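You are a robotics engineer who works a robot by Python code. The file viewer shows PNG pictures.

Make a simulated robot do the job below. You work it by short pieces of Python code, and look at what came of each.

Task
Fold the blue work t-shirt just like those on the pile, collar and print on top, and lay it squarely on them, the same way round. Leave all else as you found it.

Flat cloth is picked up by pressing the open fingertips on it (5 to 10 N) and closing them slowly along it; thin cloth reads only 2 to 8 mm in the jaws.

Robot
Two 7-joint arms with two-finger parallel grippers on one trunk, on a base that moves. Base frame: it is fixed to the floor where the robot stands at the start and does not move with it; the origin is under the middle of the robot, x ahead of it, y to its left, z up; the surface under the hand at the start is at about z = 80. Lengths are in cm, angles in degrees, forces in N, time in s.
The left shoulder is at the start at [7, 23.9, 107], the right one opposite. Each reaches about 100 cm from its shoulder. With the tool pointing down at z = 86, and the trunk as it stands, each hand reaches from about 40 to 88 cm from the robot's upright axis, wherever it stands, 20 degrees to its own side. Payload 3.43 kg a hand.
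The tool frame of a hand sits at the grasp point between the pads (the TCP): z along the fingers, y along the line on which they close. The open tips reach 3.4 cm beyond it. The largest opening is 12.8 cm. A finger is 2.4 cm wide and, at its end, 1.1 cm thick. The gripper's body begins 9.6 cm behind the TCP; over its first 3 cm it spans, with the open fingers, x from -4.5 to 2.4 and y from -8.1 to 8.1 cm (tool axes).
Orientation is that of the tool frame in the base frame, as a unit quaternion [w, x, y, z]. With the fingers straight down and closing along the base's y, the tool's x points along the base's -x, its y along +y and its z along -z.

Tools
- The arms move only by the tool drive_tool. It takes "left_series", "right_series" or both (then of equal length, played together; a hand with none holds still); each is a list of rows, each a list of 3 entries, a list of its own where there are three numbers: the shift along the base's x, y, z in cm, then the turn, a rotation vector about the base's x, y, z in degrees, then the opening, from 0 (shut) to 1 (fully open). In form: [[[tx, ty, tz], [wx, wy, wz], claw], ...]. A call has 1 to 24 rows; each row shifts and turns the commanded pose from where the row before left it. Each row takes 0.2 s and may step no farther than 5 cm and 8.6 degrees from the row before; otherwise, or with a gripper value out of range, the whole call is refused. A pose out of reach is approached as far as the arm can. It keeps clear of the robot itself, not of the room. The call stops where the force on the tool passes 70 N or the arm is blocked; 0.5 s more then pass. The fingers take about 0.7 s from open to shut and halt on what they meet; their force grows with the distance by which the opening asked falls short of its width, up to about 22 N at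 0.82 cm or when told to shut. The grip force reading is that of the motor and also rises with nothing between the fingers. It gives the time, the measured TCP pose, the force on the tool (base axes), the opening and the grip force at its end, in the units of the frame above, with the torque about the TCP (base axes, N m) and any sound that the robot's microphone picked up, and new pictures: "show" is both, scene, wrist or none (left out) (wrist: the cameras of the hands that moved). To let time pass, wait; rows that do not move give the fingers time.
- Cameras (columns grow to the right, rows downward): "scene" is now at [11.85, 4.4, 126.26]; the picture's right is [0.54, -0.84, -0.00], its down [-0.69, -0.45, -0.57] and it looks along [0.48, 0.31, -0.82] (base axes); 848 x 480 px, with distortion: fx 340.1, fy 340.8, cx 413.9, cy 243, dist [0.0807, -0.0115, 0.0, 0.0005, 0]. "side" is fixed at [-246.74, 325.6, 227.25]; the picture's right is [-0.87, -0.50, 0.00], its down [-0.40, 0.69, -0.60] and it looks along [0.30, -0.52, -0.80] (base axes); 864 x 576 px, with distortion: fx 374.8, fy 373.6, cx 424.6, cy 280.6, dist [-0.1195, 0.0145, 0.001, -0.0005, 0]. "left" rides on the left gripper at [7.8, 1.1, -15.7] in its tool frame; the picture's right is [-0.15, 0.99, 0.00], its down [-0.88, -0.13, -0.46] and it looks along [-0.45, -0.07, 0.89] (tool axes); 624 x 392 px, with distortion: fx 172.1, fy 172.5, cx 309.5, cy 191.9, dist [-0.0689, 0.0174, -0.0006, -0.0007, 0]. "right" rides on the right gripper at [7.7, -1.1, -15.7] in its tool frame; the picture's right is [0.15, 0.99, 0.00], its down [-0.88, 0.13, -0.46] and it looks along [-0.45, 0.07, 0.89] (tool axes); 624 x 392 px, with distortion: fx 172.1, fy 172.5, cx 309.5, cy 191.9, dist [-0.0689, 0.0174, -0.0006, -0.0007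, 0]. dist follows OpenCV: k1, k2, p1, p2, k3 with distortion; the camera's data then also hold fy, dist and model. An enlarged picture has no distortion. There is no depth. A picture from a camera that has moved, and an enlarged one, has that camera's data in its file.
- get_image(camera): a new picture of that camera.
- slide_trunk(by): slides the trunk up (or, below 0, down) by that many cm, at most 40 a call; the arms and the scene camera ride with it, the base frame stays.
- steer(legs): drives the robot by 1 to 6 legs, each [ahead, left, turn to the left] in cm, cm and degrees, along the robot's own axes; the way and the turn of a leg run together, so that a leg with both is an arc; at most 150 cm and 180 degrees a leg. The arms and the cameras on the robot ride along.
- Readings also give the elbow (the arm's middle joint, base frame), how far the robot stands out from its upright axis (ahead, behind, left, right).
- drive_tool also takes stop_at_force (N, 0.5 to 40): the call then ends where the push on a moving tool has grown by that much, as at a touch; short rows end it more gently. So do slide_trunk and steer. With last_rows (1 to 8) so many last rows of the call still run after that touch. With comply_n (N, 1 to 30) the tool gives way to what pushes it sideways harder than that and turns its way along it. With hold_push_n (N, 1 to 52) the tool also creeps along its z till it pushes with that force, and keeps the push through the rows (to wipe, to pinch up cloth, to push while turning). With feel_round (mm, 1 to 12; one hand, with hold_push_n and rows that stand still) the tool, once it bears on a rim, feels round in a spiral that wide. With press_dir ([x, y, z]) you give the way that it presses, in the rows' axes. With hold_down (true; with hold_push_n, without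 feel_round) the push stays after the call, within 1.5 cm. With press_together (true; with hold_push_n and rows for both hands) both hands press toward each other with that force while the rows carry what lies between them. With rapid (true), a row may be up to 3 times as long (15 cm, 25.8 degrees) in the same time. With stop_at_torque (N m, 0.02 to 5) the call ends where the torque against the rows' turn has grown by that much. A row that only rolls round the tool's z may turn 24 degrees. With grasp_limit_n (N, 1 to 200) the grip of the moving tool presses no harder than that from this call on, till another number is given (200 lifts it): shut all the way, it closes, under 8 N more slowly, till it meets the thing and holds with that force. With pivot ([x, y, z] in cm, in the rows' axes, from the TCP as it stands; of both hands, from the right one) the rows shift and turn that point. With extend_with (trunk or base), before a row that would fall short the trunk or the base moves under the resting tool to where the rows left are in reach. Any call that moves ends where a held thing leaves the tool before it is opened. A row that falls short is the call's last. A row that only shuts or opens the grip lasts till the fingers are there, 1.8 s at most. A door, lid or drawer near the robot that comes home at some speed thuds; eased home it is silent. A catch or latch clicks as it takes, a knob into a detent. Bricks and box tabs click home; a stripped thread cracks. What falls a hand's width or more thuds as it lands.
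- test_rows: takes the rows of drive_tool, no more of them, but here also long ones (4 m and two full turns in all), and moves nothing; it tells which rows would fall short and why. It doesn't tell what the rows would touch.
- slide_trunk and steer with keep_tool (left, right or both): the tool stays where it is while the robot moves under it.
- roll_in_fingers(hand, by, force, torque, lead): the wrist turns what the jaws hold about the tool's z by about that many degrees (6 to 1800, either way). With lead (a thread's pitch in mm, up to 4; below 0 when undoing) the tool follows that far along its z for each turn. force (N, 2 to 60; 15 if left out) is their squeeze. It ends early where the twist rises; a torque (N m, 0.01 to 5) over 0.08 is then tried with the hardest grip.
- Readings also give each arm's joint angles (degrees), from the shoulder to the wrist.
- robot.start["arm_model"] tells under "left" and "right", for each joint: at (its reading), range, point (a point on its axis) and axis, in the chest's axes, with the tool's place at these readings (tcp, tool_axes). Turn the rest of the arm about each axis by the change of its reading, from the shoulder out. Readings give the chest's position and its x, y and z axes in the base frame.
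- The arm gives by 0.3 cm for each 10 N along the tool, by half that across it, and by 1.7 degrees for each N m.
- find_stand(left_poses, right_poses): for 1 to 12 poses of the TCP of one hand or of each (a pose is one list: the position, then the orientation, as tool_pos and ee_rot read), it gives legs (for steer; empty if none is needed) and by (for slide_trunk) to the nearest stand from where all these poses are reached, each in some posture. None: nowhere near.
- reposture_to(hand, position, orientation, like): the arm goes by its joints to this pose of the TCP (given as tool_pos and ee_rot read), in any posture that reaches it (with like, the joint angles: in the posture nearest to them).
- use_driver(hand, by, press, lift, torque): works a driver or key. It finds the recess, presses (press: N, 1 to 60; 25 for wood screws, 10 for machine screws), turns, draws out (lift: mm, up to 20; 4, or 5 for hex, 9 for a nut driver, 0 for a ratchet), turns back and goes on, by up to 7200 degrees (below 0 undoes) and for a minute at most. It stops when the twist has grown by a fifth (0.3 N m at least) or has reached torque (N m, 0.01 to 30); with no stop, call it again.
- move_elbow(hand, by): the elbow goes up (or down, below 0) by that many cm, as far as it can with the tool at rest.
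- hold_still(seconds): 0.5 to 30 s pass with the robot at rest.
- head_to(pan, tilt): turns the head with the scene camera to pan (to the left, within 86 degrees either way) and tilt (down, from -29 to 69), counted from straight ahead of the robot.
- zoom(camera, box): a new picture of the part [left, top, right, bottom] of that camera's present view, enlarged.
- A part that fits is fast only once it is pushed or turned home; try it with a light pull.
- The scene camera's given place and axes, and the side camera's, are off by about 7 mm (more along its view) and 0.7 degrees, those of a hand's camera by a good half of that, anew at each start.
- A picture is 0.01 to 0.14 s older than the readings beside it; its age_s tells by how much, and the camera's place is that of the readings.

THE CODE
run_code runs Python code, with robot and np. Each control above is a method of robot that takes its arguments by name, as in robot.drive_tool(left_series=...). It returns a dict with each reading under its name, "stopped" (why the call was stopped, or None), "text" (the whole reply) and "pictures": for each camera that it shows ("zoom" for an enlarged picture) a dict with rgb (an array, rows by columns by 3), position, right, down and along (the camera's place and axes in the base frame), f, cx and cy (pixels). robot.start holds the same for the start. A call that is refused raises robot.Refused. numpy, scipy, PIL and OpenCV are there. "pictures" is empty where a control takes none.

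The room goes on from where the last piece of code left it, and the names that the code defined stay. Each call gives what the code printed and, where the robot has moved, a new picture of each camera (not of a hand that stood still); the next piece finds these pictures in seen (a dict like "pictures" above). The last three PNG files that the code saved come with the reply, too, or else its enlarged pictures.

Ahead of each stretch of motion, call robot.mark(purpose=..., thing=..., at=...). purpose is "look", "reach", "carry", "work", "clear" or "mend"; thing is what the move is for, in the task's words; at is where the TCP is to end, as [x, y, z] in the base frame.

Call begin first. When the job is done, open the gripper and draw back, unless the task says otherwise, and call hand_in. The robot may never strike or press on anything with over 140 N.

Request:
begin()

```text
The code runs in /workdir/runs/start0.
time: 0.0
left_tool_pos: [40.04, 51.49, 98.91]
left_ee_rot: [-0.001, 0.0, 1.0, -0.001]
left_contact_force: [0.0, 0.0, 0.0]
left_ft_torque: [0.0, 0.0, 0.0]
left_grip_width: 12.8
left_grip_force: 0.0
left_joint angles: [7.2, 110.9, 1.6, 118.5, 112.5, -87.9, 27.0]
left_elbow: [8.3, 63.9, 122.7]
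right_tool_pos: [55.32, 1.43, 102.46]
right_ee_rot: [-0.001, 0.0, 1.0, 0.0]
right_contact_force: [0.0, 0.0, 0.0]
right_ft_torque: [0.0, 0.0, 0.0]
right_grip_width: 12.8
right_grip_force: 0.0
right_joint angles: [109.2, 14.1, -86.2, 93.7, -70.8, 96.9, -98.6]
right_elbow: [46.9, -31.2, 121.1]
trunk travel left (down, up): [-55.0, 39.0]
robot x, y, heading: [0.12, 0.01, -0.1]
stands out: [60.0, 30.0, 72.0, 37.0]
chest position: [0.35, 0.2, 106.99]
chest axes: [[1.0, -0.0001, -0.0032], [0.0, 1.0, -0.0019], [0.0032, 0.0019, 1.0]]
head pan, tilt: [32.9, 55.1]
at 0 s; pictures: scene, right, left, side
```

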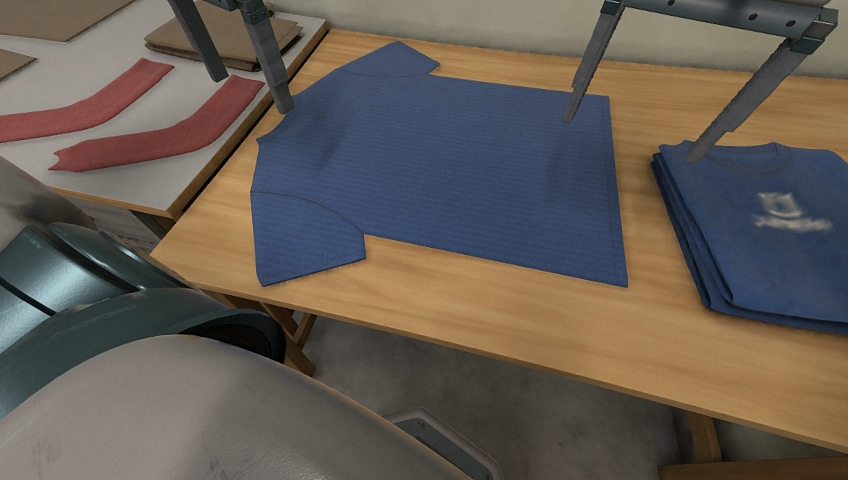

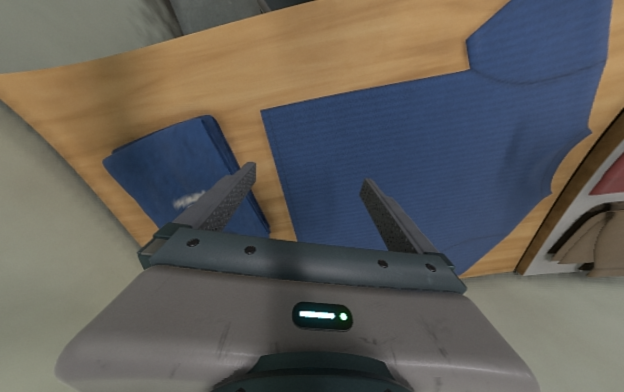

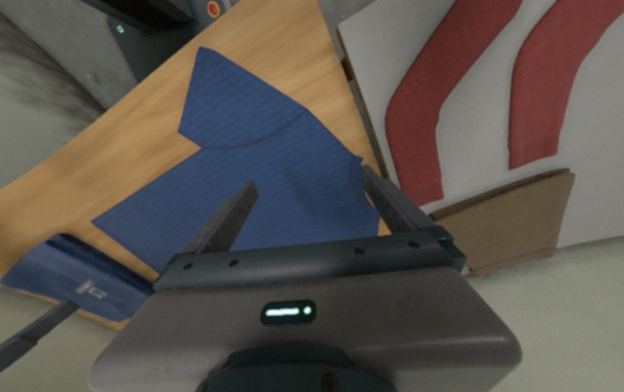

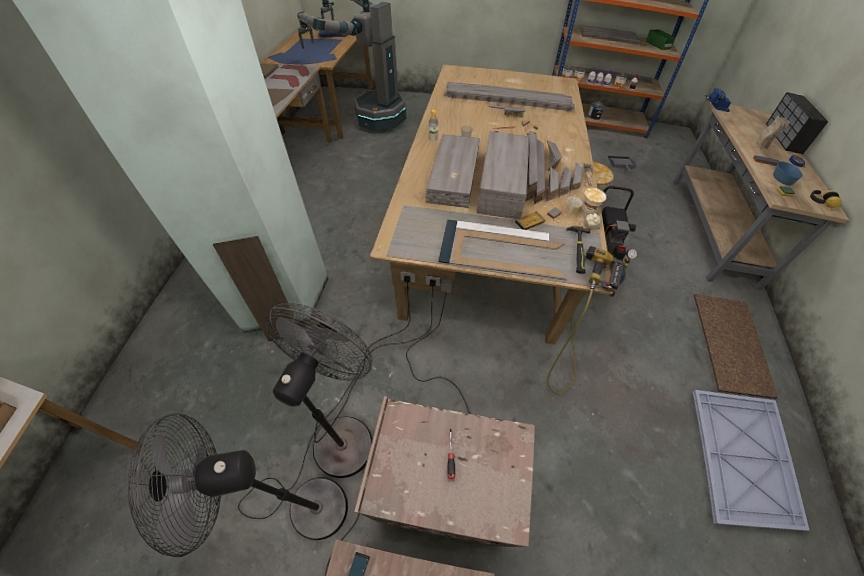

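```python
import numpy as np, cv2, json
from PIL import Image
print(robot.start.keys())
for k,v in robot.start['pictures'].items():
    print(k,{a:(b if a!='rgb' else b.shape) for a,b in v.items()})
print(robot.start['arm_model'])
z=robot.zoom(camera='scene',box=[620,110,848,350])
print({a:(b if a!='rgb' else b.shape) for a,b in z['pictures']['zoom'].items()})
z2=robot.zoom(camera='scene',box=[220,20,480,300])
z3=robot.zoom(camera='side',box=[240,0,420,140])
```

```text
dict_keys(['stopped', 'text', 'time', 'left_tool_pos', 'left_ee_rot', 'left_contact_force', 'left_ft_torque', 'left_grip_width', 'left_grip_force', 'left_joint angles', 'left_elbow', 'right_tool_pos', 'right_ee_rot', 'right_contact_force', 'right_ft_torque', 'right_grip_width', 'right_grip_force', 'right_joint angles', 'right_elbow', 'trunk travel left (down, up)', 'robot x, y, heading', 'stands out', 'chest position', 'chest axes', 'head pan, tilt', 'pictures', 'arm_model'])
scene {'position': array([ 11.85,   4.4 , 126.26]), 'right': array([ 5.433e-01, -8.395e-01, -2.000e-04]), 'down': array([-0.6903, -0.4466, -0.5692]), 'along': array([ 0.4778,  0.3094, -0.8222]), 'f': 340.1, 'cx': 413.9, 'cy': 243.0, 'fy': 340.8, 'dist': array([ 0.0807, -0.0115,  0.    ,  0.0005,  0.    ]), 'model': 'radial', 'age_s': 0.043, 'rgb': (480, 848, 3)}
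right {'position': array([ 47.52,   0.36, 118.23]), 'right': array([-0.1465,  0.9892,  0.001 ]), 'down': array([0.8816, 0.1301, 0.4537]), 'along': array([ 0.4487,  0.0674, -0.8912]), 'f': 172.1, 'cx': 309.5, 'cy': 191.9, 'fy': 172.5, 'dist': array([-0.0689,  0.0174, -0.0006, -0.0007,  0.    ]), 'model': 'radial', 'age_s': 0.034, 'rgb': (392, 624, 3)}
left {'position': array([ 32.32,  52.67, 114.61]), 'right': array([ 1.462e-01,  9.892e-01, -5.000e-04]), 'down': array([ 0.8814, -0.13  ,  0.4542]), 'along': array([ 0.4492, -0.0668, -0.8909]), 'f': 172.1, 'cx': 309.5, 'cy': 191.9, 'fy': 172.5, 'dist': array([-0.0689,  0.0174, -0.0006, -0.0007,  0.    ]), 'model': 'radial', 'age_s': 0.036, 'rgb': (392, 624, 3)}
side {'position': array([-246.74,  325.6 ,  227.25]), 'right': array([-0.8658, -0.5004,  0.    ]), 'down': array([-0.3994,  0.6911, -0.6024]), 'along': array([ 0.3014, -0.5215, -0.7982]), 'f': 374.8, 'cx': 424.6, 'cy': 280.6, 'fy': 373.6, 'dist': array([-0.1195,  0.0145,  0.001 , -0.0005,  0.    ]), 'model': 'radial', 'age_s': 0.041, 'rgb': (576, 864, 3)}
{'left': {'at': [7.24, 110.91, 1.64, 118.5, 112.5, -87.92, 27.03], 'range': [[-66.0, 170.0], [-23.0, 147.0], [-147.0, 147.0], [2.0, 144.0], [-164.0, 164.0], [-115.0, 115.0], [-172.0, 172.0]], 'point': [[6.65, 16.13, 0.09], [6.65, 23.74, 0.1], [6.06, 35.74, 4.67], [7.9, 63.7, 15.84], [18.89, 61.46, 16.75], [39.26, 51.06, 16.01], [39.29, 51.07, 10.51]], 'axis': [[0.0, -1.0, -0.0019], [0.9916, -0.0002, 0.1293], [0.0462, -0.9335, -0.3556], [0.1492, 0.3584, -0.9216], [-0.8901, 0.4546, 0.0327], [-0.455, -0.8905, -0.0047], [-0.0052, -0.0026, 1.0]], 'slides': [False, False, False, False, False, False, False], 'tcp': [39.39, 51.12, -7.59], 'tool_axes': [[-1.0, 0.0006, -0.0052], [0.0006, 1.0, 0.0026], [0.0052, 0.0026, -1.0]]},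 'right': {'at': [109.18, 14.11, -86.23, 93.69, -70.83, 96.87, -98.59], 'range': [[-66.0, 170.0], [-23.0, 147.0], [-147.0, 147.0], [2.0, 144.0], [-164.0, 164.0], [-115.0, 115.0], [-172.0, 172.0]], 'point': [[6.65, -16.53, 0.03], [6.65, -24.15, 0.01], [18.41, -27.29, 4.14], [46.53, -31.46, 14.24], [51.15, -21.48, 16.64], [54.55, 0.98, 19.47], [54.57, 0.99, 13.97]], 'axis': [[0.0, -1.0, -0.0019], [0.3315, 0.0018, -0.9434], [0.915, -0.2444, 0.3211], [-0.3459, -0.0655, 0.936], [0.1484, 0.9812, 0.1235], [-0.9887, 0.1501, -0.0041], [0.0046, 0.0032, -1.0]], 'slides': [False, False, False, False, False, False, False], 'tcp': [54.66, 1.05, -4.13], 'tool_axes': [[-1.0, 0.0008, -0.0046], [0.0008, 1.0, 0.0032], [0.0046, 0.0032, -1.0]]}}
{'position': array([ 11.85,   4.4 , 126.26]), 'right': array([ 5.433e-01, -8.395e-01, -2.000e-04]), 'down': array([-0.6903, -0.4466, -0.5692]), 'along': array([ 0.4778,  0.3094, -0.8222]), 'f': 708.2, 'cx': -10.4, 'cy': 266.5, 'age_s': 0.043, 'rgb': (482, 848, 3)}
at 0 s; pictures: 002_zoom.png, 003_zoom.png, 004_zoom.png
```

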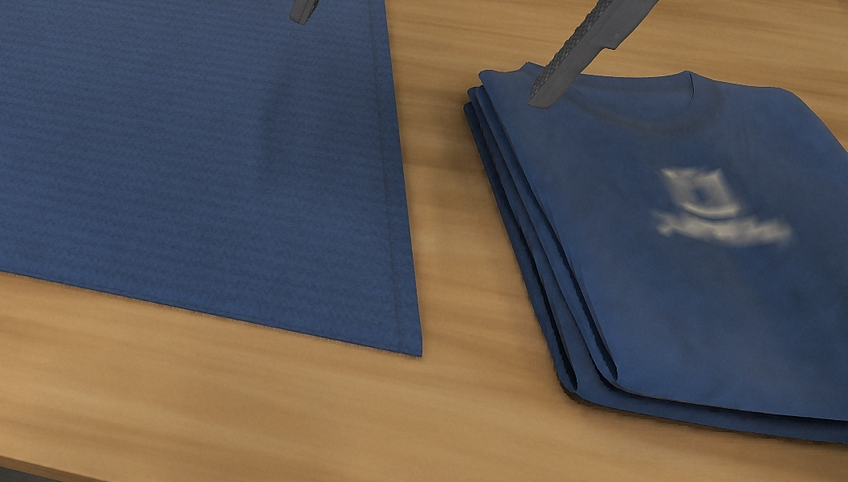

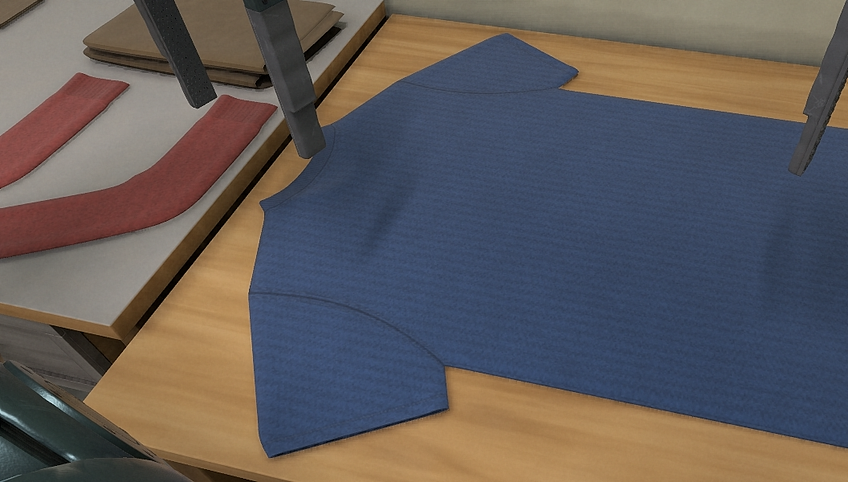

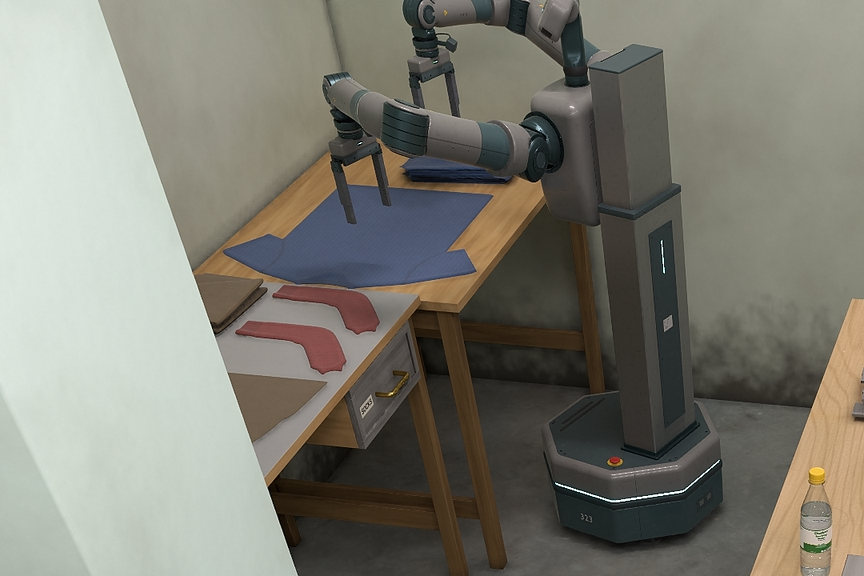

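```python
def K(p):
    return np.array([[p['f'],0,p['cx']],[0,p.get('fy',p['f']),p['cy']],[0,0,1.]])
def Dd(p):
    return np.array(p.get('dist',np.zeros(5)),float)
def Rm(p):
    return np.array([p['right'],p['down'],p['along']],float)
def proj(p,P):
    P=np.atleast_2d(np.array(P,float))
    c=(P-np.array(p['position']))@Rm(p).T
    x=c[:,0]/c[:,2]; y=c[:,1]/c[:,2]
    k1,k2,p1,p2,k3=Dd(p)
    r2=x*x+y*y
    rad=1+k1*r2+k2*r2*r2+k3*r2**3
    xd=x*rad+2*p1*x*y+p2*(r2+2*x*x); yd=y*rad+p1*(r2+2*y*y)+2*p2*x*y
    u=p['f']*xd+p['cx']; v=p.get('fy',p['f'])*yd+p['cy']
    bad=(c[:,2]<=0)|(r2>(6 if 'dist' in p and p['f']<200 else 3.2))
    u[bad]=-1e4; v[bad]=-1e4
    return np.stack([u,v],1)
def ray(p,uv):
    uv=np.array(uv,float).reshape(-1,1,2)
    n=cv2.undistortPointsIter(uv,K(p),Dd(p),None,None,(cv2.TERM_CRITERIA_COUNT|cv2.TERM_CRITERIA_EPS,100,1e-9)).reshape(-1,2)
    d=np.c_[n,np.ones(len(n))]@Rm(p)
    return d/np.linalg.norm(d,axis=1,keepdims=True)
def back(p,uv,z=80.):
    d=ray(p,uv); o=np.array(p['position'])
    t=(z-o[2])/d[:,2]
    return o+d*t[:,None]
def tri(pairs):
    A=np.zeros((3,3)); b=np.zeros(3)
    for p,uv in pairs:
        d=ray(p,[uv])[0]; M=np.eye(3)-np.outer(d,d); A+=M; b+=M@np.array(p['position'])
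    X=np.linalg.solve(A,b)
    res=[np.linalg.norm(np.cross(X-np.array(p['position']),ray(p,[uv])[0])) for p,uv in pairs]
    return X.round(2),np.round(res,2)
def ortho(p,z=80.,xr=(5,105),yr=(-60,90),s=7,grid=True,name=None,gain=1.0):
    # picture up = +x, picture left = +y
    H=int((xr[1]-xr[0])*s); W=int((yr[1]-yr[0])*s)
    xs=xr[1]-(np.arange(H)+.5)/s; ys=yr[1]-(np.arange(W)+.5)/s
    X,Y=np.meshgrid(xs,ys,indexing='ij')
    uv=proj(p,np.c_[X.ravel(),Y.ravel(),np.full(X.size,z)])
    im=cv2.remap(p['rgb'],uv[:,0].reshape(H,W).astype(np.float32),uv[:,1].reshape(H,W).astype(np.float32),cv2.INTER_CUBIC)
    im=np.clip(im.astype(float)*gain,0,255).astype(np.uint8)
    if grid:
        ov=im.copy()
        for x in range(int(np.ceil(xr[0]/10))*10,int(xr[1])+1,10):
            r=int((xr[1]-x)*s); cv2.line(ov,(0,r),(W,r),(255,255,255),1)
        for y in range(int(np.ceil(yr[0]/10))*10,int(yr[1])+1,10):
            c=int((yr[1]-y)*s); cv2.line(ov,(c,0),(c,H),(255,255,255),1)
        im=cv2.addWeighted(ov,.3,im,.7,0)
        for x in range(int(np.ceil(xr[0]/10))*10,int(xr[1])+1,10):
            r=int((xr[1]-x)*s); cv2.putText(im,str(x),(2,r-2),0,.45,(255,255,0),1)
        for y in range(int(np.ceil(yr[0]/10))*10,int(yr[1])+1,10):
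            c=int((yr[1]-y)*s); cv2.putText(im,str(y),(c+2,12),0,.45,(255,255,0),1)
    if name: Image.fromarray(im).save(name)
    return im
P0=robot.start['pictures']
for c in ['scene','right','left']:
    ortho(P0[c],name=f'o_{c}.png',gain=1.3)
```

```text
at 0 s; pictures: o_scene.png, o_right.png, o_left.png
```

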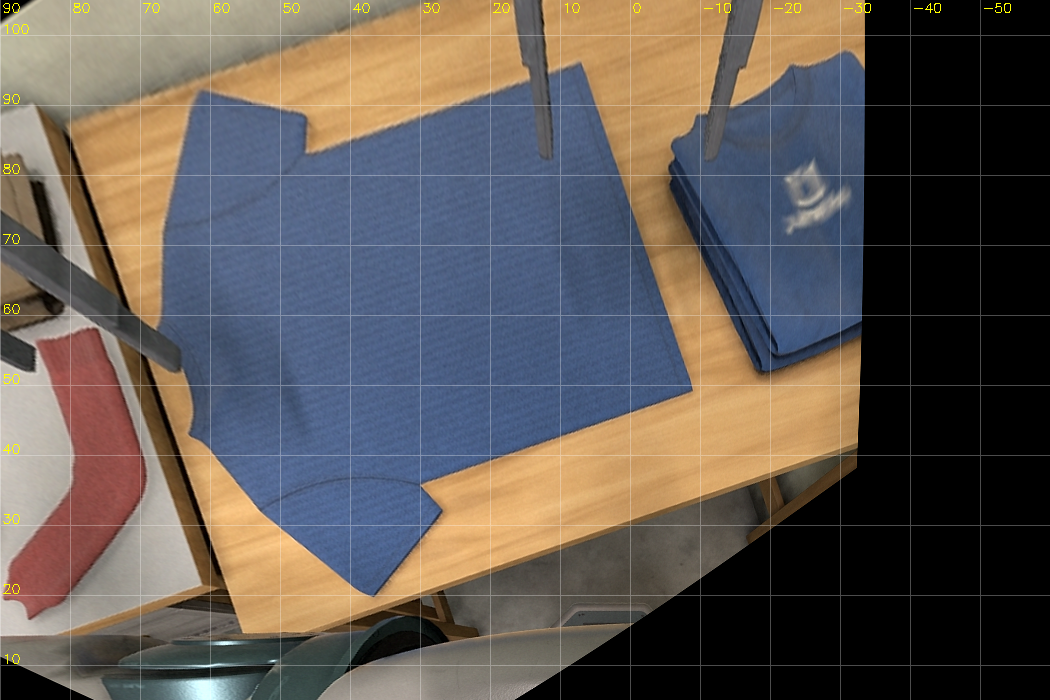

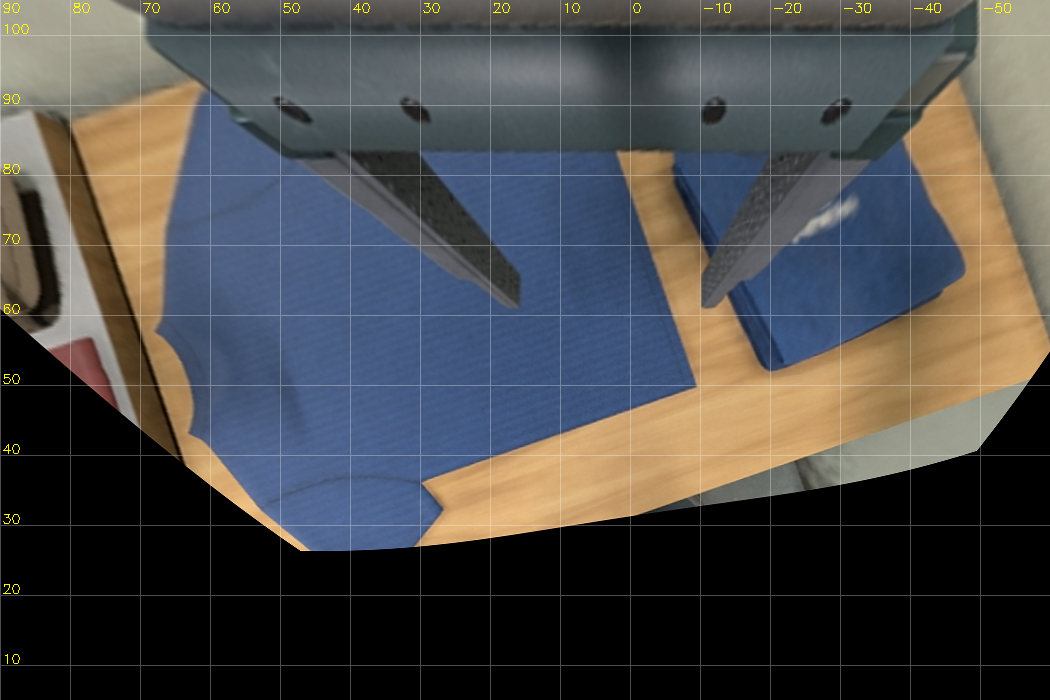

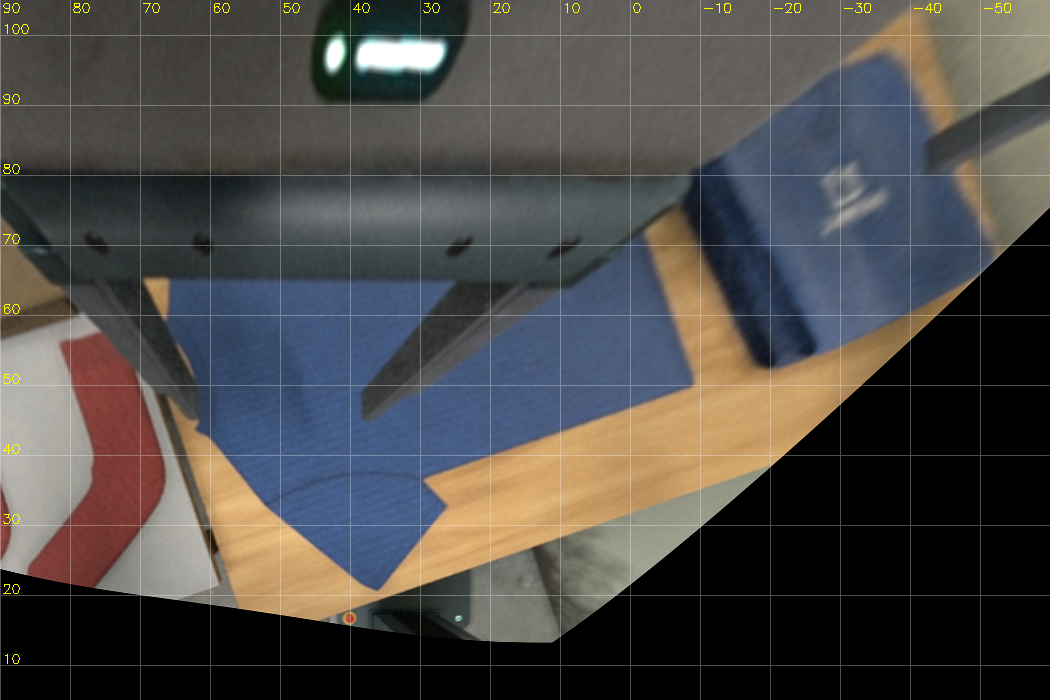

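```python
robot.mark(purpose='look',thing='pile of folded t-shirts',at=robot.start['right_tool_pos'])
r=robot.head_to(pan=-15,tilt=42)
print(r['text'])
S1=r['pictures']['scene']
ortho(S1,z=80,xr=(35,115),yr=(-70,20),s=10,name='o1.png',gain=1.3)
```

```text
time: 1.6
left_tool_pos: [39.99, 51.47, 98.88]
left_ee_rot: [-0.001, 0.0, 1.0, -0.001]
left_contact_force: [0.0, 0.2, -0.2]
left_ft_torque: [-0.03, -0.01, 0.0]
left_grip_width: 12.8
left_grip_force: 0.1
left_joint angles: [7.3, 110.9, 1.6, 118.5, 112.5, -88.0, 27.0]
left_elbow: [8.3, 63.9, 122.6]
right_tool_pos: [55.34, 1.4, 102.47]
right_ee_rot: [-0.002, 0.001, 1.0, -0.001]
right_contact_force: [-0.2, 0.0, 0.2]
right_ft_torque: [0.0, -0.02, 0.0]
right_grip_width: 12.8
right_grip_force: 0.0
right_joint angles: [109.2, 14.1, -86.2, 93.6, -70.8, 97.0, -98.6]
right_elbow: [46.9, -31.2, 121.1]
trunk travel left (down, up): [-55.0, 39.0]
robot x, y, heading: [0.12, 0.01, -0.1]
stands out: [60.0, 30.0, 72.0, 37.0]
chest position: [0.35, 0.2, 106.99]
chest axes: [[1.0, -0.0001, -0.0032], [0.0, 1.0, -0.0019], [0.0032, 0.0019, 1.0]]
head pan, tilt: [-14.9, 42.1]
at 2 s; pictures: scene, side, o1.png
```

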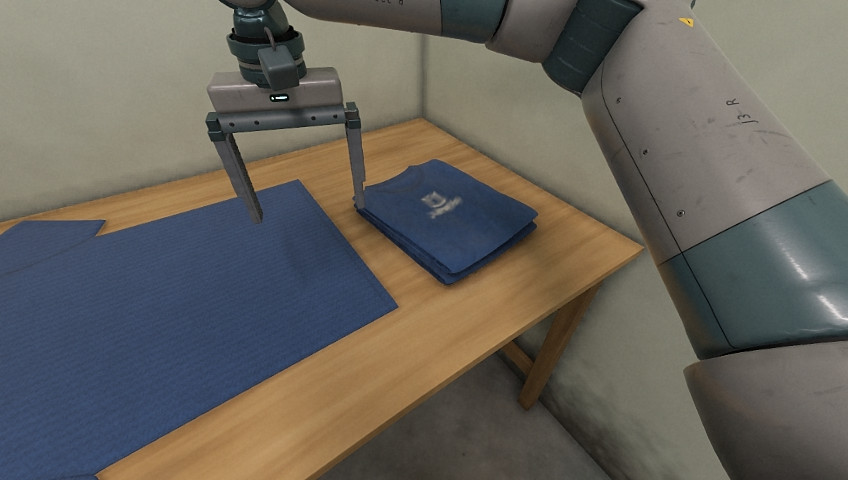

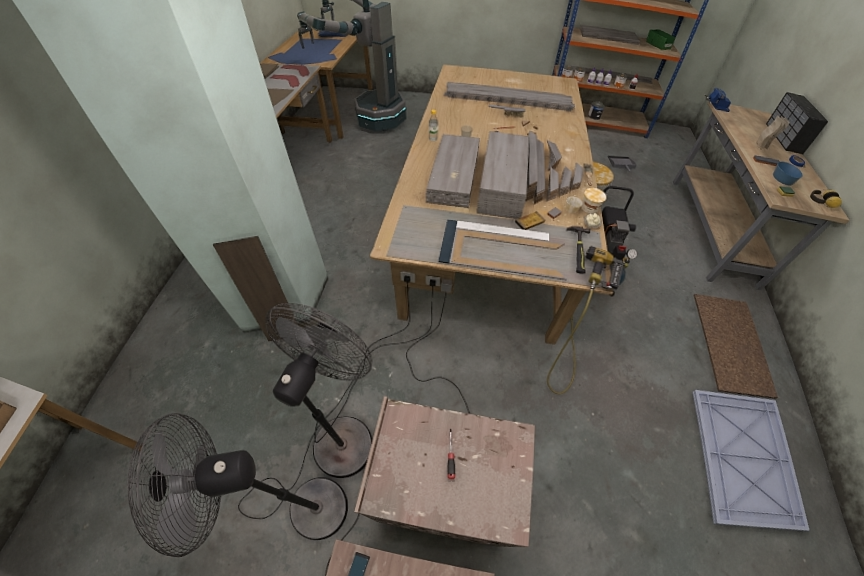

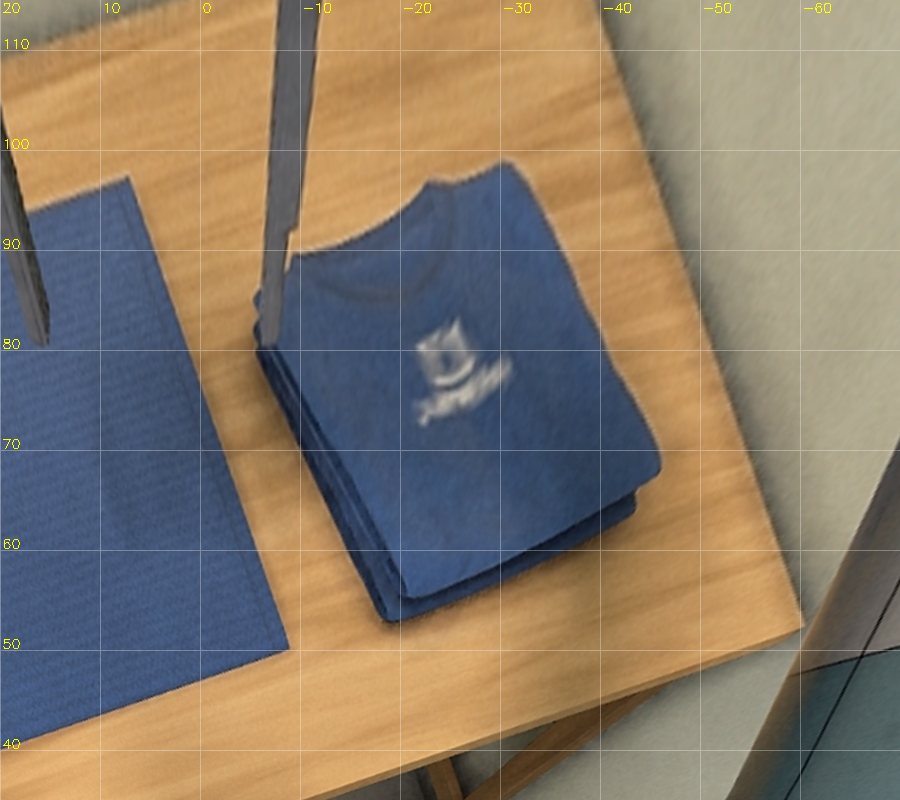

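```python
Za=robot.zoom(camera='scene',box=[340,150,560,300])['pictures']['zoom']
Zb=robot.zoom(camera='scene',box=[400,215,545,295])['pictures']['zoom']
Zc=robot.zoom(camera='side',box=[305,25,350,55])['pictures']['zoom']
for n,zz in [('za',Za),('zb',Zb),('zc',Zc)]:
    im=np.clip((zz['rgb']/255.)**0.65*255,0,255).astype(np.uint8)
    Image.fromarray(im).save(n+'.png')
```

```text
at 2 s; pictures: za.png, zb.png, zc.png
```

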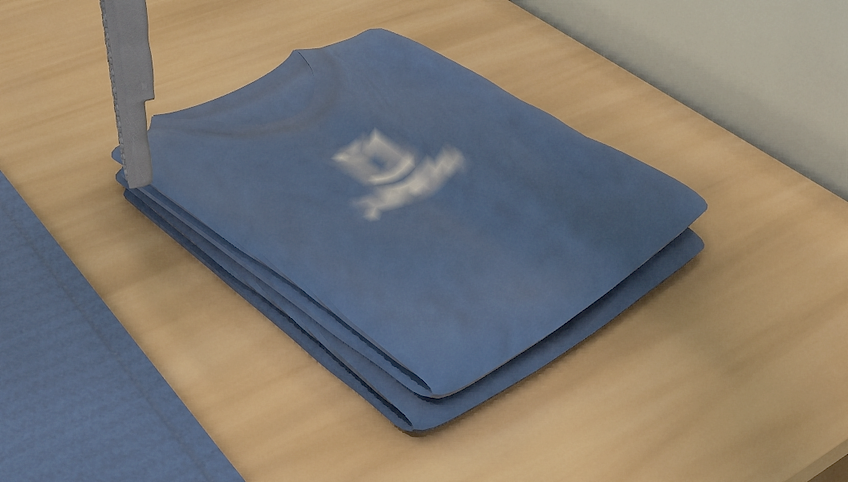

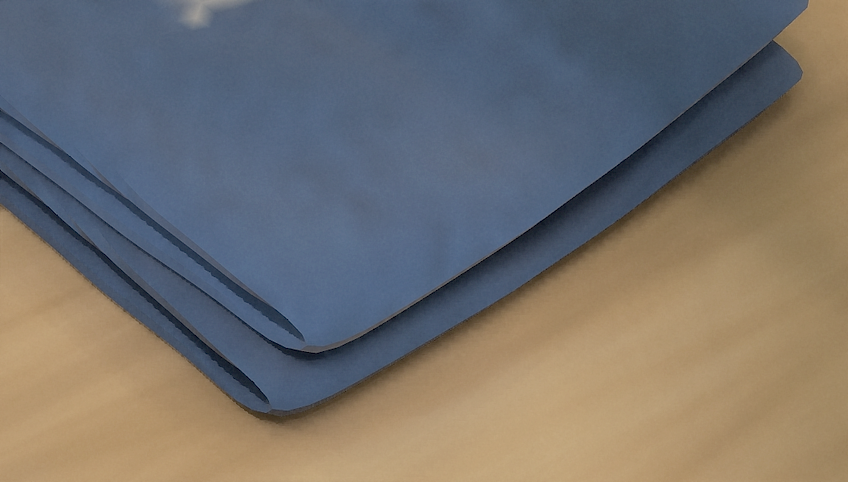

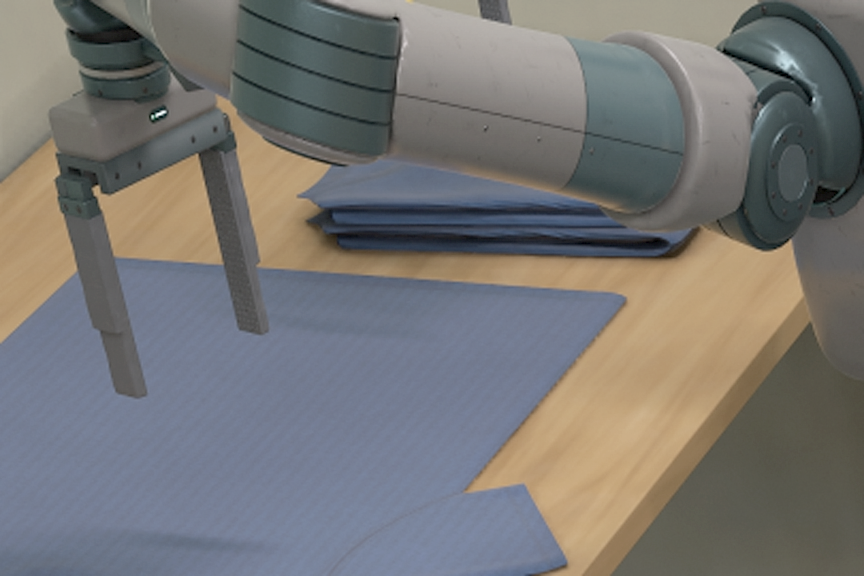

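```python
Z0=z['pictures']['zoom']; Z0b=z2['pictures']['zoom']; Zs=z3['pictures']['zoom']
Zr=robot.zoom(camera='right',box=[90,95,290,250])['pictures']['zoom']
Zl=robot.zoom(camera='left',box=[0,215,170,335])['pictures']['zoom']
Zd=robot.zoom(camera='scene',box=[345,170,425,230])['pictures']['zoom']
for n,zz in [('zr',Zr),('zl',Zl),('zd',Zd)]:
    im=np.clip((zz['rgb']/255.)**0.65*255,0,255).astype(np.uint8)
    Image.fromarray(im).save(n+'.png')
S0=P0['scene']
print('hem near', back(S0,[[627.5,287]],80.3), back(S1,[[398,307]],80.3), back(P0['right'],[[261,110.5]],80.3), back(P0['left'],[[92,220]],80.3), back(Zc,[[627,298]],80.3))
print(tri([(S0,[627.5,287]),(S1,[398,307]),(P0['right'],[261,110.5]),(P0['left'],[92,220])]))
print(tri([(S0,[365,235]),(P0['right'],[471,69]),(P0['left'],[201,148])]))
```

```text
hem near [[49.00331367 -8.88108744 80.3       ]] [[49.82593399 -8.87837735 80.3       ]] [[49.80631248 -9.17950353 80.3       ]] [[49.52257383 -7.74773241 80.3       ]] [[ 50.08129443 -10.3127447   80.3       ]]
(array([49.91, -9.13, 79.61]), array([0.27, 0.39, 0.23, 0.08]))
(array([36.14, 29.78, 80.09]), array([0.49, 0.25, 0.43]))
at 2 s; pictures: zr.png, zl.png, zd.png
```

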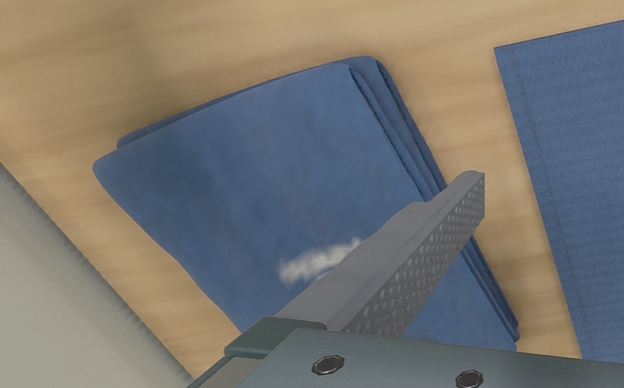

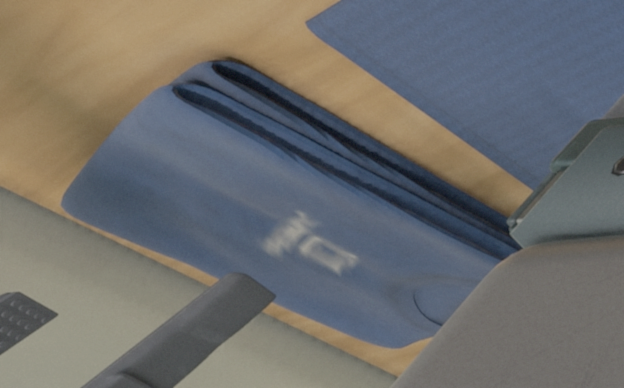

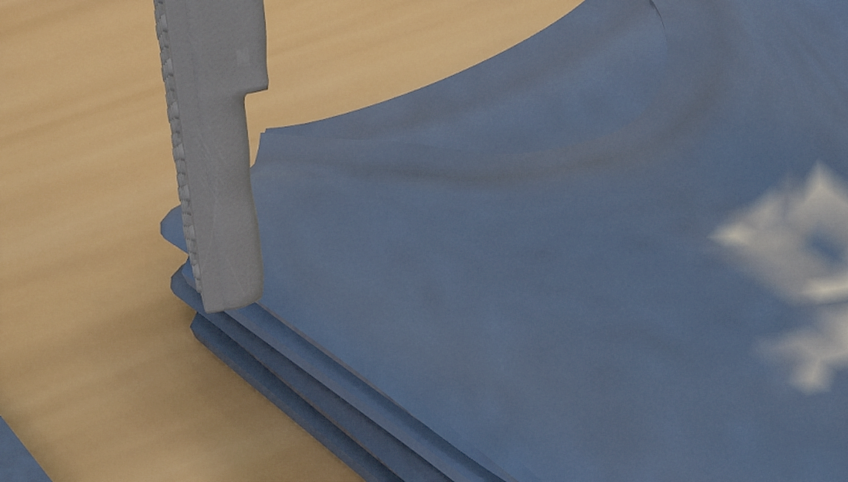

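```python
print('top near-right',tri([(Za,[707,206]),(Zr,[93,166]),(Zl,[62,207])]))
print('top near-left',tri([(Za,[433,396]),(Zr,[350,65]),(Zl,[172,87])]))
print('low near-left',tri([(Za,[412,430]),(Zr,[378,60]),(Zl,[212,63])]))
print('top far-right',tri([(Za,[378,29]),(Zl,[396,347]),(Z0,[780,88])]))
print('print',tri([(Za,[376,130]),(Z0,[720,170]),(Zl,[340,276])]))
print('collar r',tri([(Za,[297,50]),(Z0,[690,72])]))
th=np.radians(18.4)
U=np.array([np.cos(th),np.sin(th),0]); V=np.array([-np.sin(th),np.cos(th),0]); Zv=np.array([0,0,1.])
def T(P):
    P=np.atleast_2d(P); return np.c_[P@U,P@V,P[:,2]].round(2)
def B(u,v,z): return u*U+v*V+z*Zv
pts={'hemN':[627.5,287],'hemF':[609,96],'armN':[365,235],'slN_bot':[366,260],'slN_top':[262,286],'shN':[251,193],'colN':[257,138],'shF':[337,70],'slF_top':[400,40.5],'slF_bot':[440,64],'armF':[430,74],'tabNL':[151,254],'tabFL':[330,28],'edge':[848,453],'far':[848,80]}
for k,v in pts.items(): print(k,T(back(S0,[v],80.2)))
print('S1',T(back(S1,[[398,307],[299,180],[643,249],[422,117],[308,479],[96,236],[105,221],[21,221]],80.2)))
def orthoT(p,z=80.,ur=(20,115),vr=(-85,65),s=7,name=None,gain=1.3,grid=10,gam=1.0):
    q=dict(p); M=np.array([U,V,Zv])
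    for k in ['position','right','down','along']: q[k]=M@np.array(p[k])
    im=ortho(q,z,ur,vr,s,True,None,gain)
    if gam!=1: im=((im/255.)**gam*255).astype(np.uint8)
    if name: Image.fromarray(im).save(name)
    return im
orthoT(S0,80.2,name='t0.png'); orthoT(S1,84.3,ur=(35,90),vr=(-70,-15),s=14,name='t1.png'); orthoT(Zs,80,name='t2.png')
```

```text
top near-right (array([ 64.62, -43.68,  82.81]), array([0.18, 0.31, 0.16]))
top near-left (array([ 52.7 , -19.77,  82.89]), array([0.18, 0.28, 0.12]))
low near-left (array([ 52.17, -18.51,  80.95]), array([0.2 , 0.26, 0.09]))
top far-right (array([ 92.19, -28.68,  83.1 ]), array([0.41, 0.19, 0.28]))
print (array([ 78.01, -24.36,  83.14]), array([0.3 , 0.36, 0.06]))
collar r (array([ 92.81, -22.2 ,  81.85]), array([0.32, 0.32]))
hemN [[ 43.76 -23.95  80.2 ]]
hemF [[ 92.95 -23.72  80.2 ]]
armN [[43.03 16.75 80.2 ]]
slN_bot [[38.42 14.98 80.2 ]]
slN_top [[30.28 28.44 80.2 ]]
shN [[46.73 39.51 80.2 ]]
colN [[60.62 45.87 80.2 ]]
shF [[88.66 39.63 80.2 ]]
slF_top [[106.35  28.56  80.2 ]]
slF_bot [[97.83 15.75 80.2 ]]
armF [[92.91 17.17 80.2 ]]
tabNL [[31.29 47.38 80.2 ]]
tabFL [[107.56  49.    80.2 ]]
edge [[ 28.63 -43.66  80.2 ]]
far [[107.94 -71.09  80.2 ]]
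S1 [[ 44.54 -24.19  80.2 ]
 [ 93.43 -23.92  80.2 ]
 [ 30.27 -72.92  80.2 ]
 [109.71 -73.69  80.2 ]
 [ 29.47  -2.83  80.2 ]
 [ 93.81  17.22  80.2 ]
 [ 98.63  15.73  80.2 ]
 [107.17  29.1   80.2 ]]
at 2 s; pictures: t0.png, t1.png, t2.png
```

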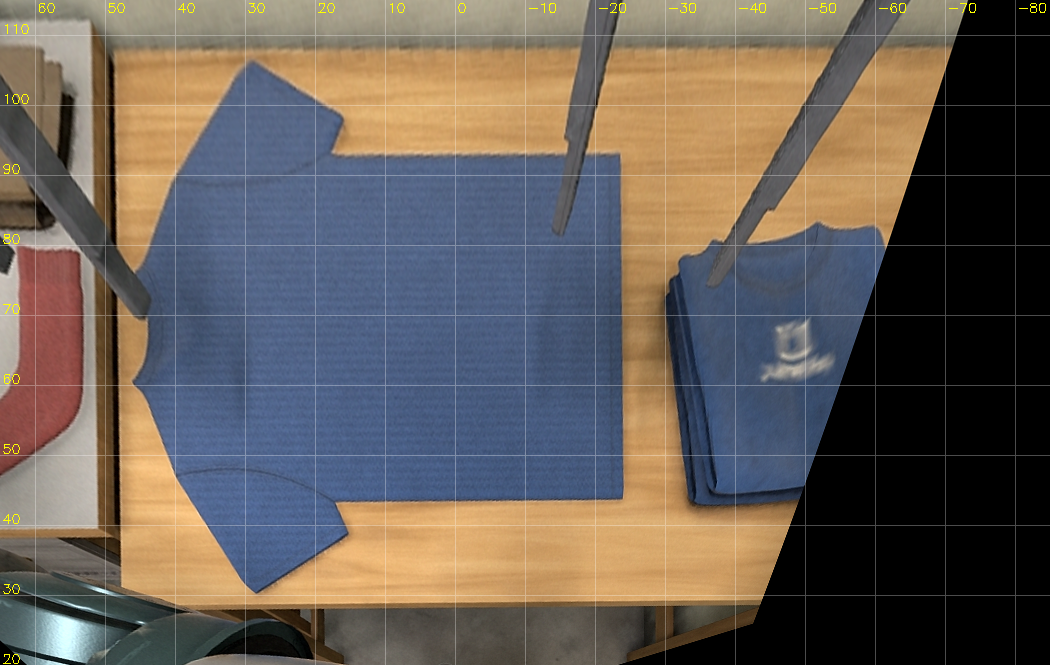

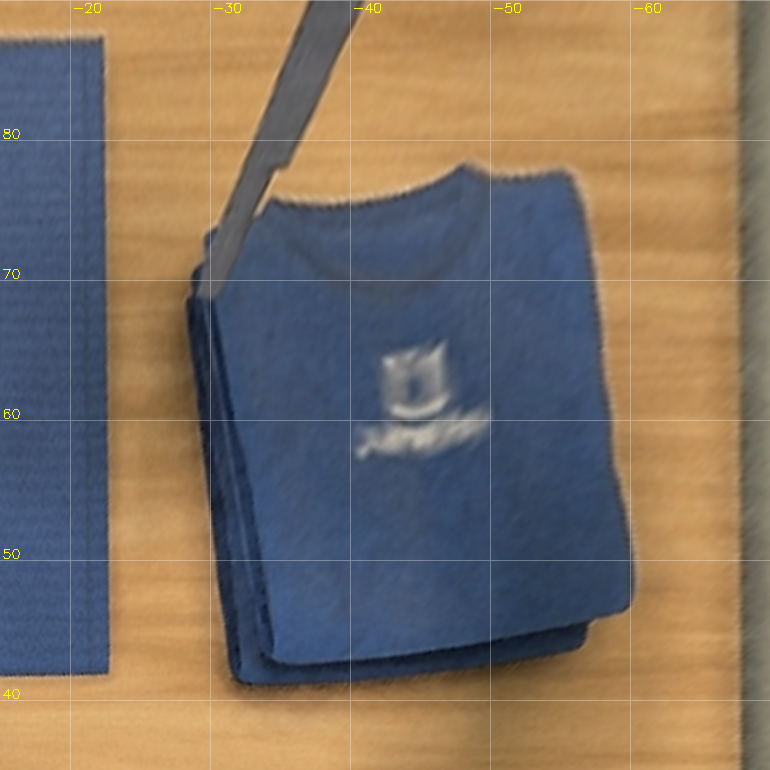

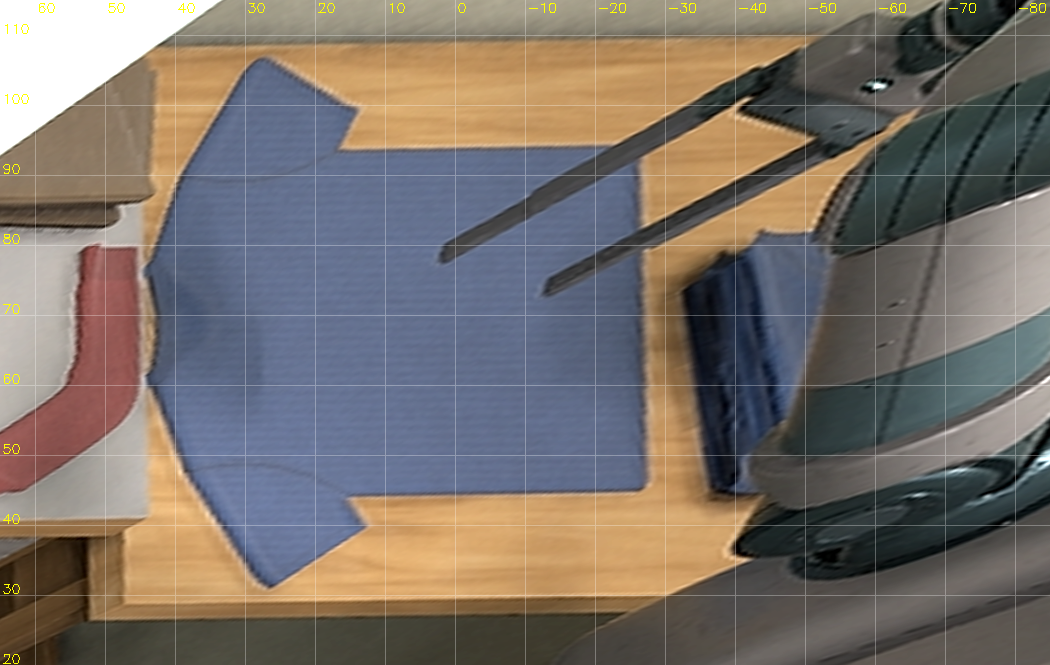

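```python
from scipy.spatial.transform import Rotation as Rot, Slerp
from scipy.interpolate import CubicSpline, PchipInterpolator
ST=dict(r)
def upd(res):
    global ST
    for k,v in res.items():
        if k not in('pictures','text'): ST[k]=v
    return res
def q2R(q): return Rot.from_quat([q[1],q[2],q[3],q[0]])
def R2q(R):
    q=R.as_quat(); return [float(q[3]),float(q[0]),float(q[1]),float(q[2])]
R0=q2R([0,0,1,0])
def ori(yaw=0,tv=0,tu=0):
    # yaw about z from the table frame; tv>0: wrist leans to +u; tu>0: wrist leans to +v
    return Rot.from_rotvec(np.radians(tv)*V)*Rot.from_rotvec(-np.radians(tu)*U)*Rot.from_euler('z',np.degrees(th)+yaw,degrees=True)*R0
def cur(h): return np.array(ST[h+'_tool_pos'],float),q2R(ST[h+'_ee_rot'])
def tip2tcp(tip,R): return np.array(tip)-3.4*R.apply([0,0,1.])
def tipT(h):
    p,R=cur(h); return T(p+3.4*R.apply([0,0,1.]))[0]
def rows_from(h,poses,start=None):
    p,R=start or cur(h); out=[]
    for (q,Q,o) in poses:
        out.append([[float(x) for x in (q-p)],[float(x) for x in (Q*R.inv()).as_rotvec(degrees=True)],float(np.clip(o/12.8,0,1))])
        p,R=q,Q
    return out
def path(h,wps,n,o0=None,ts=None,ease=True):
    # wps: (tip in table frame, R, opening cm); smooth path from the present pose
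    p,R=cur(h); t0=p+3.4*R.apply([0,0,1.])
    Ps=np.array([t0]+[B(*w[0]) for w in wps]); Rs=Rot.concatenate([R]+[w[1] for w in wps])
    Os=np.array([ST[h+'_grip_width'] if o0 is None else o0]+[w[2] for w in wps])
    if ts is None:
        d=np.linalg.norm(np.diff(Ps,axis=0),axis=1)+1e-3; ts=np.r_[0,np.cumsum(d)]/d.sum()
    else: ts=np.r_[0,ts]
    s=np.arange(1,n+1)/n
    if ease: s=0.5*s+0.5*(0.5-0.5*np.cos(np.pi*s))
    s=np.clip(s,0,1)
    Pp=PchipInterpolator(ts,Ps)(s); Rr=Slerp(ts,Rs)(s); Oo=np.interp(s,ts,Os)
    return [(tip2tcp(Pp[i],Rr[i]),Rr[i],Oo[i]) for i in range(n)]
def chk(rows): return round(max(np.linalg.norm(x[0]) for x in rows),2),round(max(np.linalg.norm(x[1]) for x in rows),2)
def brief():
    for h in('left','right'):
        print(h,'tip',tipT(h),'F',ST[h+'_contact_force'],'w',ST[h+'_grip_width'],'gf',ST[h+'_grip_force'],'elb',T(ST[h+'_elbow'])[0],'q',ST[h+'_joint angles'])
    print('stopped',ST['stopped'],'t',ST['time'],'base',ST['robot x, y, heading'],'chest',ST['chest position'])
brief()
def test(Lw=None,Rw=None):
    kw={}
    if Lw: kw['left_series']=rows_from('left',[(tip2tcp(B(*w[0]),w[1]),w[1],4) for w in Lw])
    if Rw: kw['right_series']=rows_from('right',[(tip2tcp(B(*w[0]),w[1]),w[1],4) for w in Rw])
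    t=robot.test_rows(**kw); print(t['text']); return t
t=test([((33.3,27,86),ori()),((33.3,27,80),ori()),((55,27,98),ori()),((77,27,82),ori(0,15))],[((45,-20.5,86),ori()),((45,-20.5,80),ori()),((55,-19,88),ori()),((65,-19,82),ori(0,15))])
def pose(tip,R): return [float(x) for x in tip2tcp(B(*tip),R)]+R2q(R)
print(robot.find_stand(left_poses=[pose((33.3,27,80),ori()),pose((77,27,82),ori(0,15))],right_poses=[pose((45,-20.5,80),ori()),pose((65,-19,82),ori(0,15))])['text'])
print(robot.find_stand(left_poses=[pose((103.5,27,80),ori(0,-15)),pose((60,27,83),ori(0,-45))],right_poses=[pose((92,-20.5,80),ori()),pose((72,-19,82),ori(0,-45))])['text'])
```

```text
left tip [54.18 36.21 95.48] F [0.0, 0.2, -0.2] w 12.8 gf 0.1 elb [ 28.05  58.01 122.6 ] q [7.3, 110.9, 1.6, 118.5, 112.5, -88.0, 27.0]
right tip [ 52.94 -16.14  99.07] F [-0.2, 0.0, 0.2] w 12.8 gf 0.0 elb [ 34.65 -44.41 121.1 ] q [109.2, 14.1, -86.2, 93.6, -70.8, 97.0, -98.6]
stopped None t 1.6 base [0.12, 0.01, -0.1] chest [0.35, 0.2, 106.99]
left hand would fall short: row 1, 2, 3 (row 1: joint 4 at its end (1 is at the shoulder); short by 10.3 cm and 7.0 degrees; another posture of the arm reaches the last pose; with extend_with the robot looks for a place from which the rows are in reach)
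legs: [[22.5, 0.0, 0.0]]
by: 30.0
legs: [[30.0, 7.5, 0.0], [0.0, 0.0, 15.0]]
by: 30.0
at 2 s; pictures: scene, side
```

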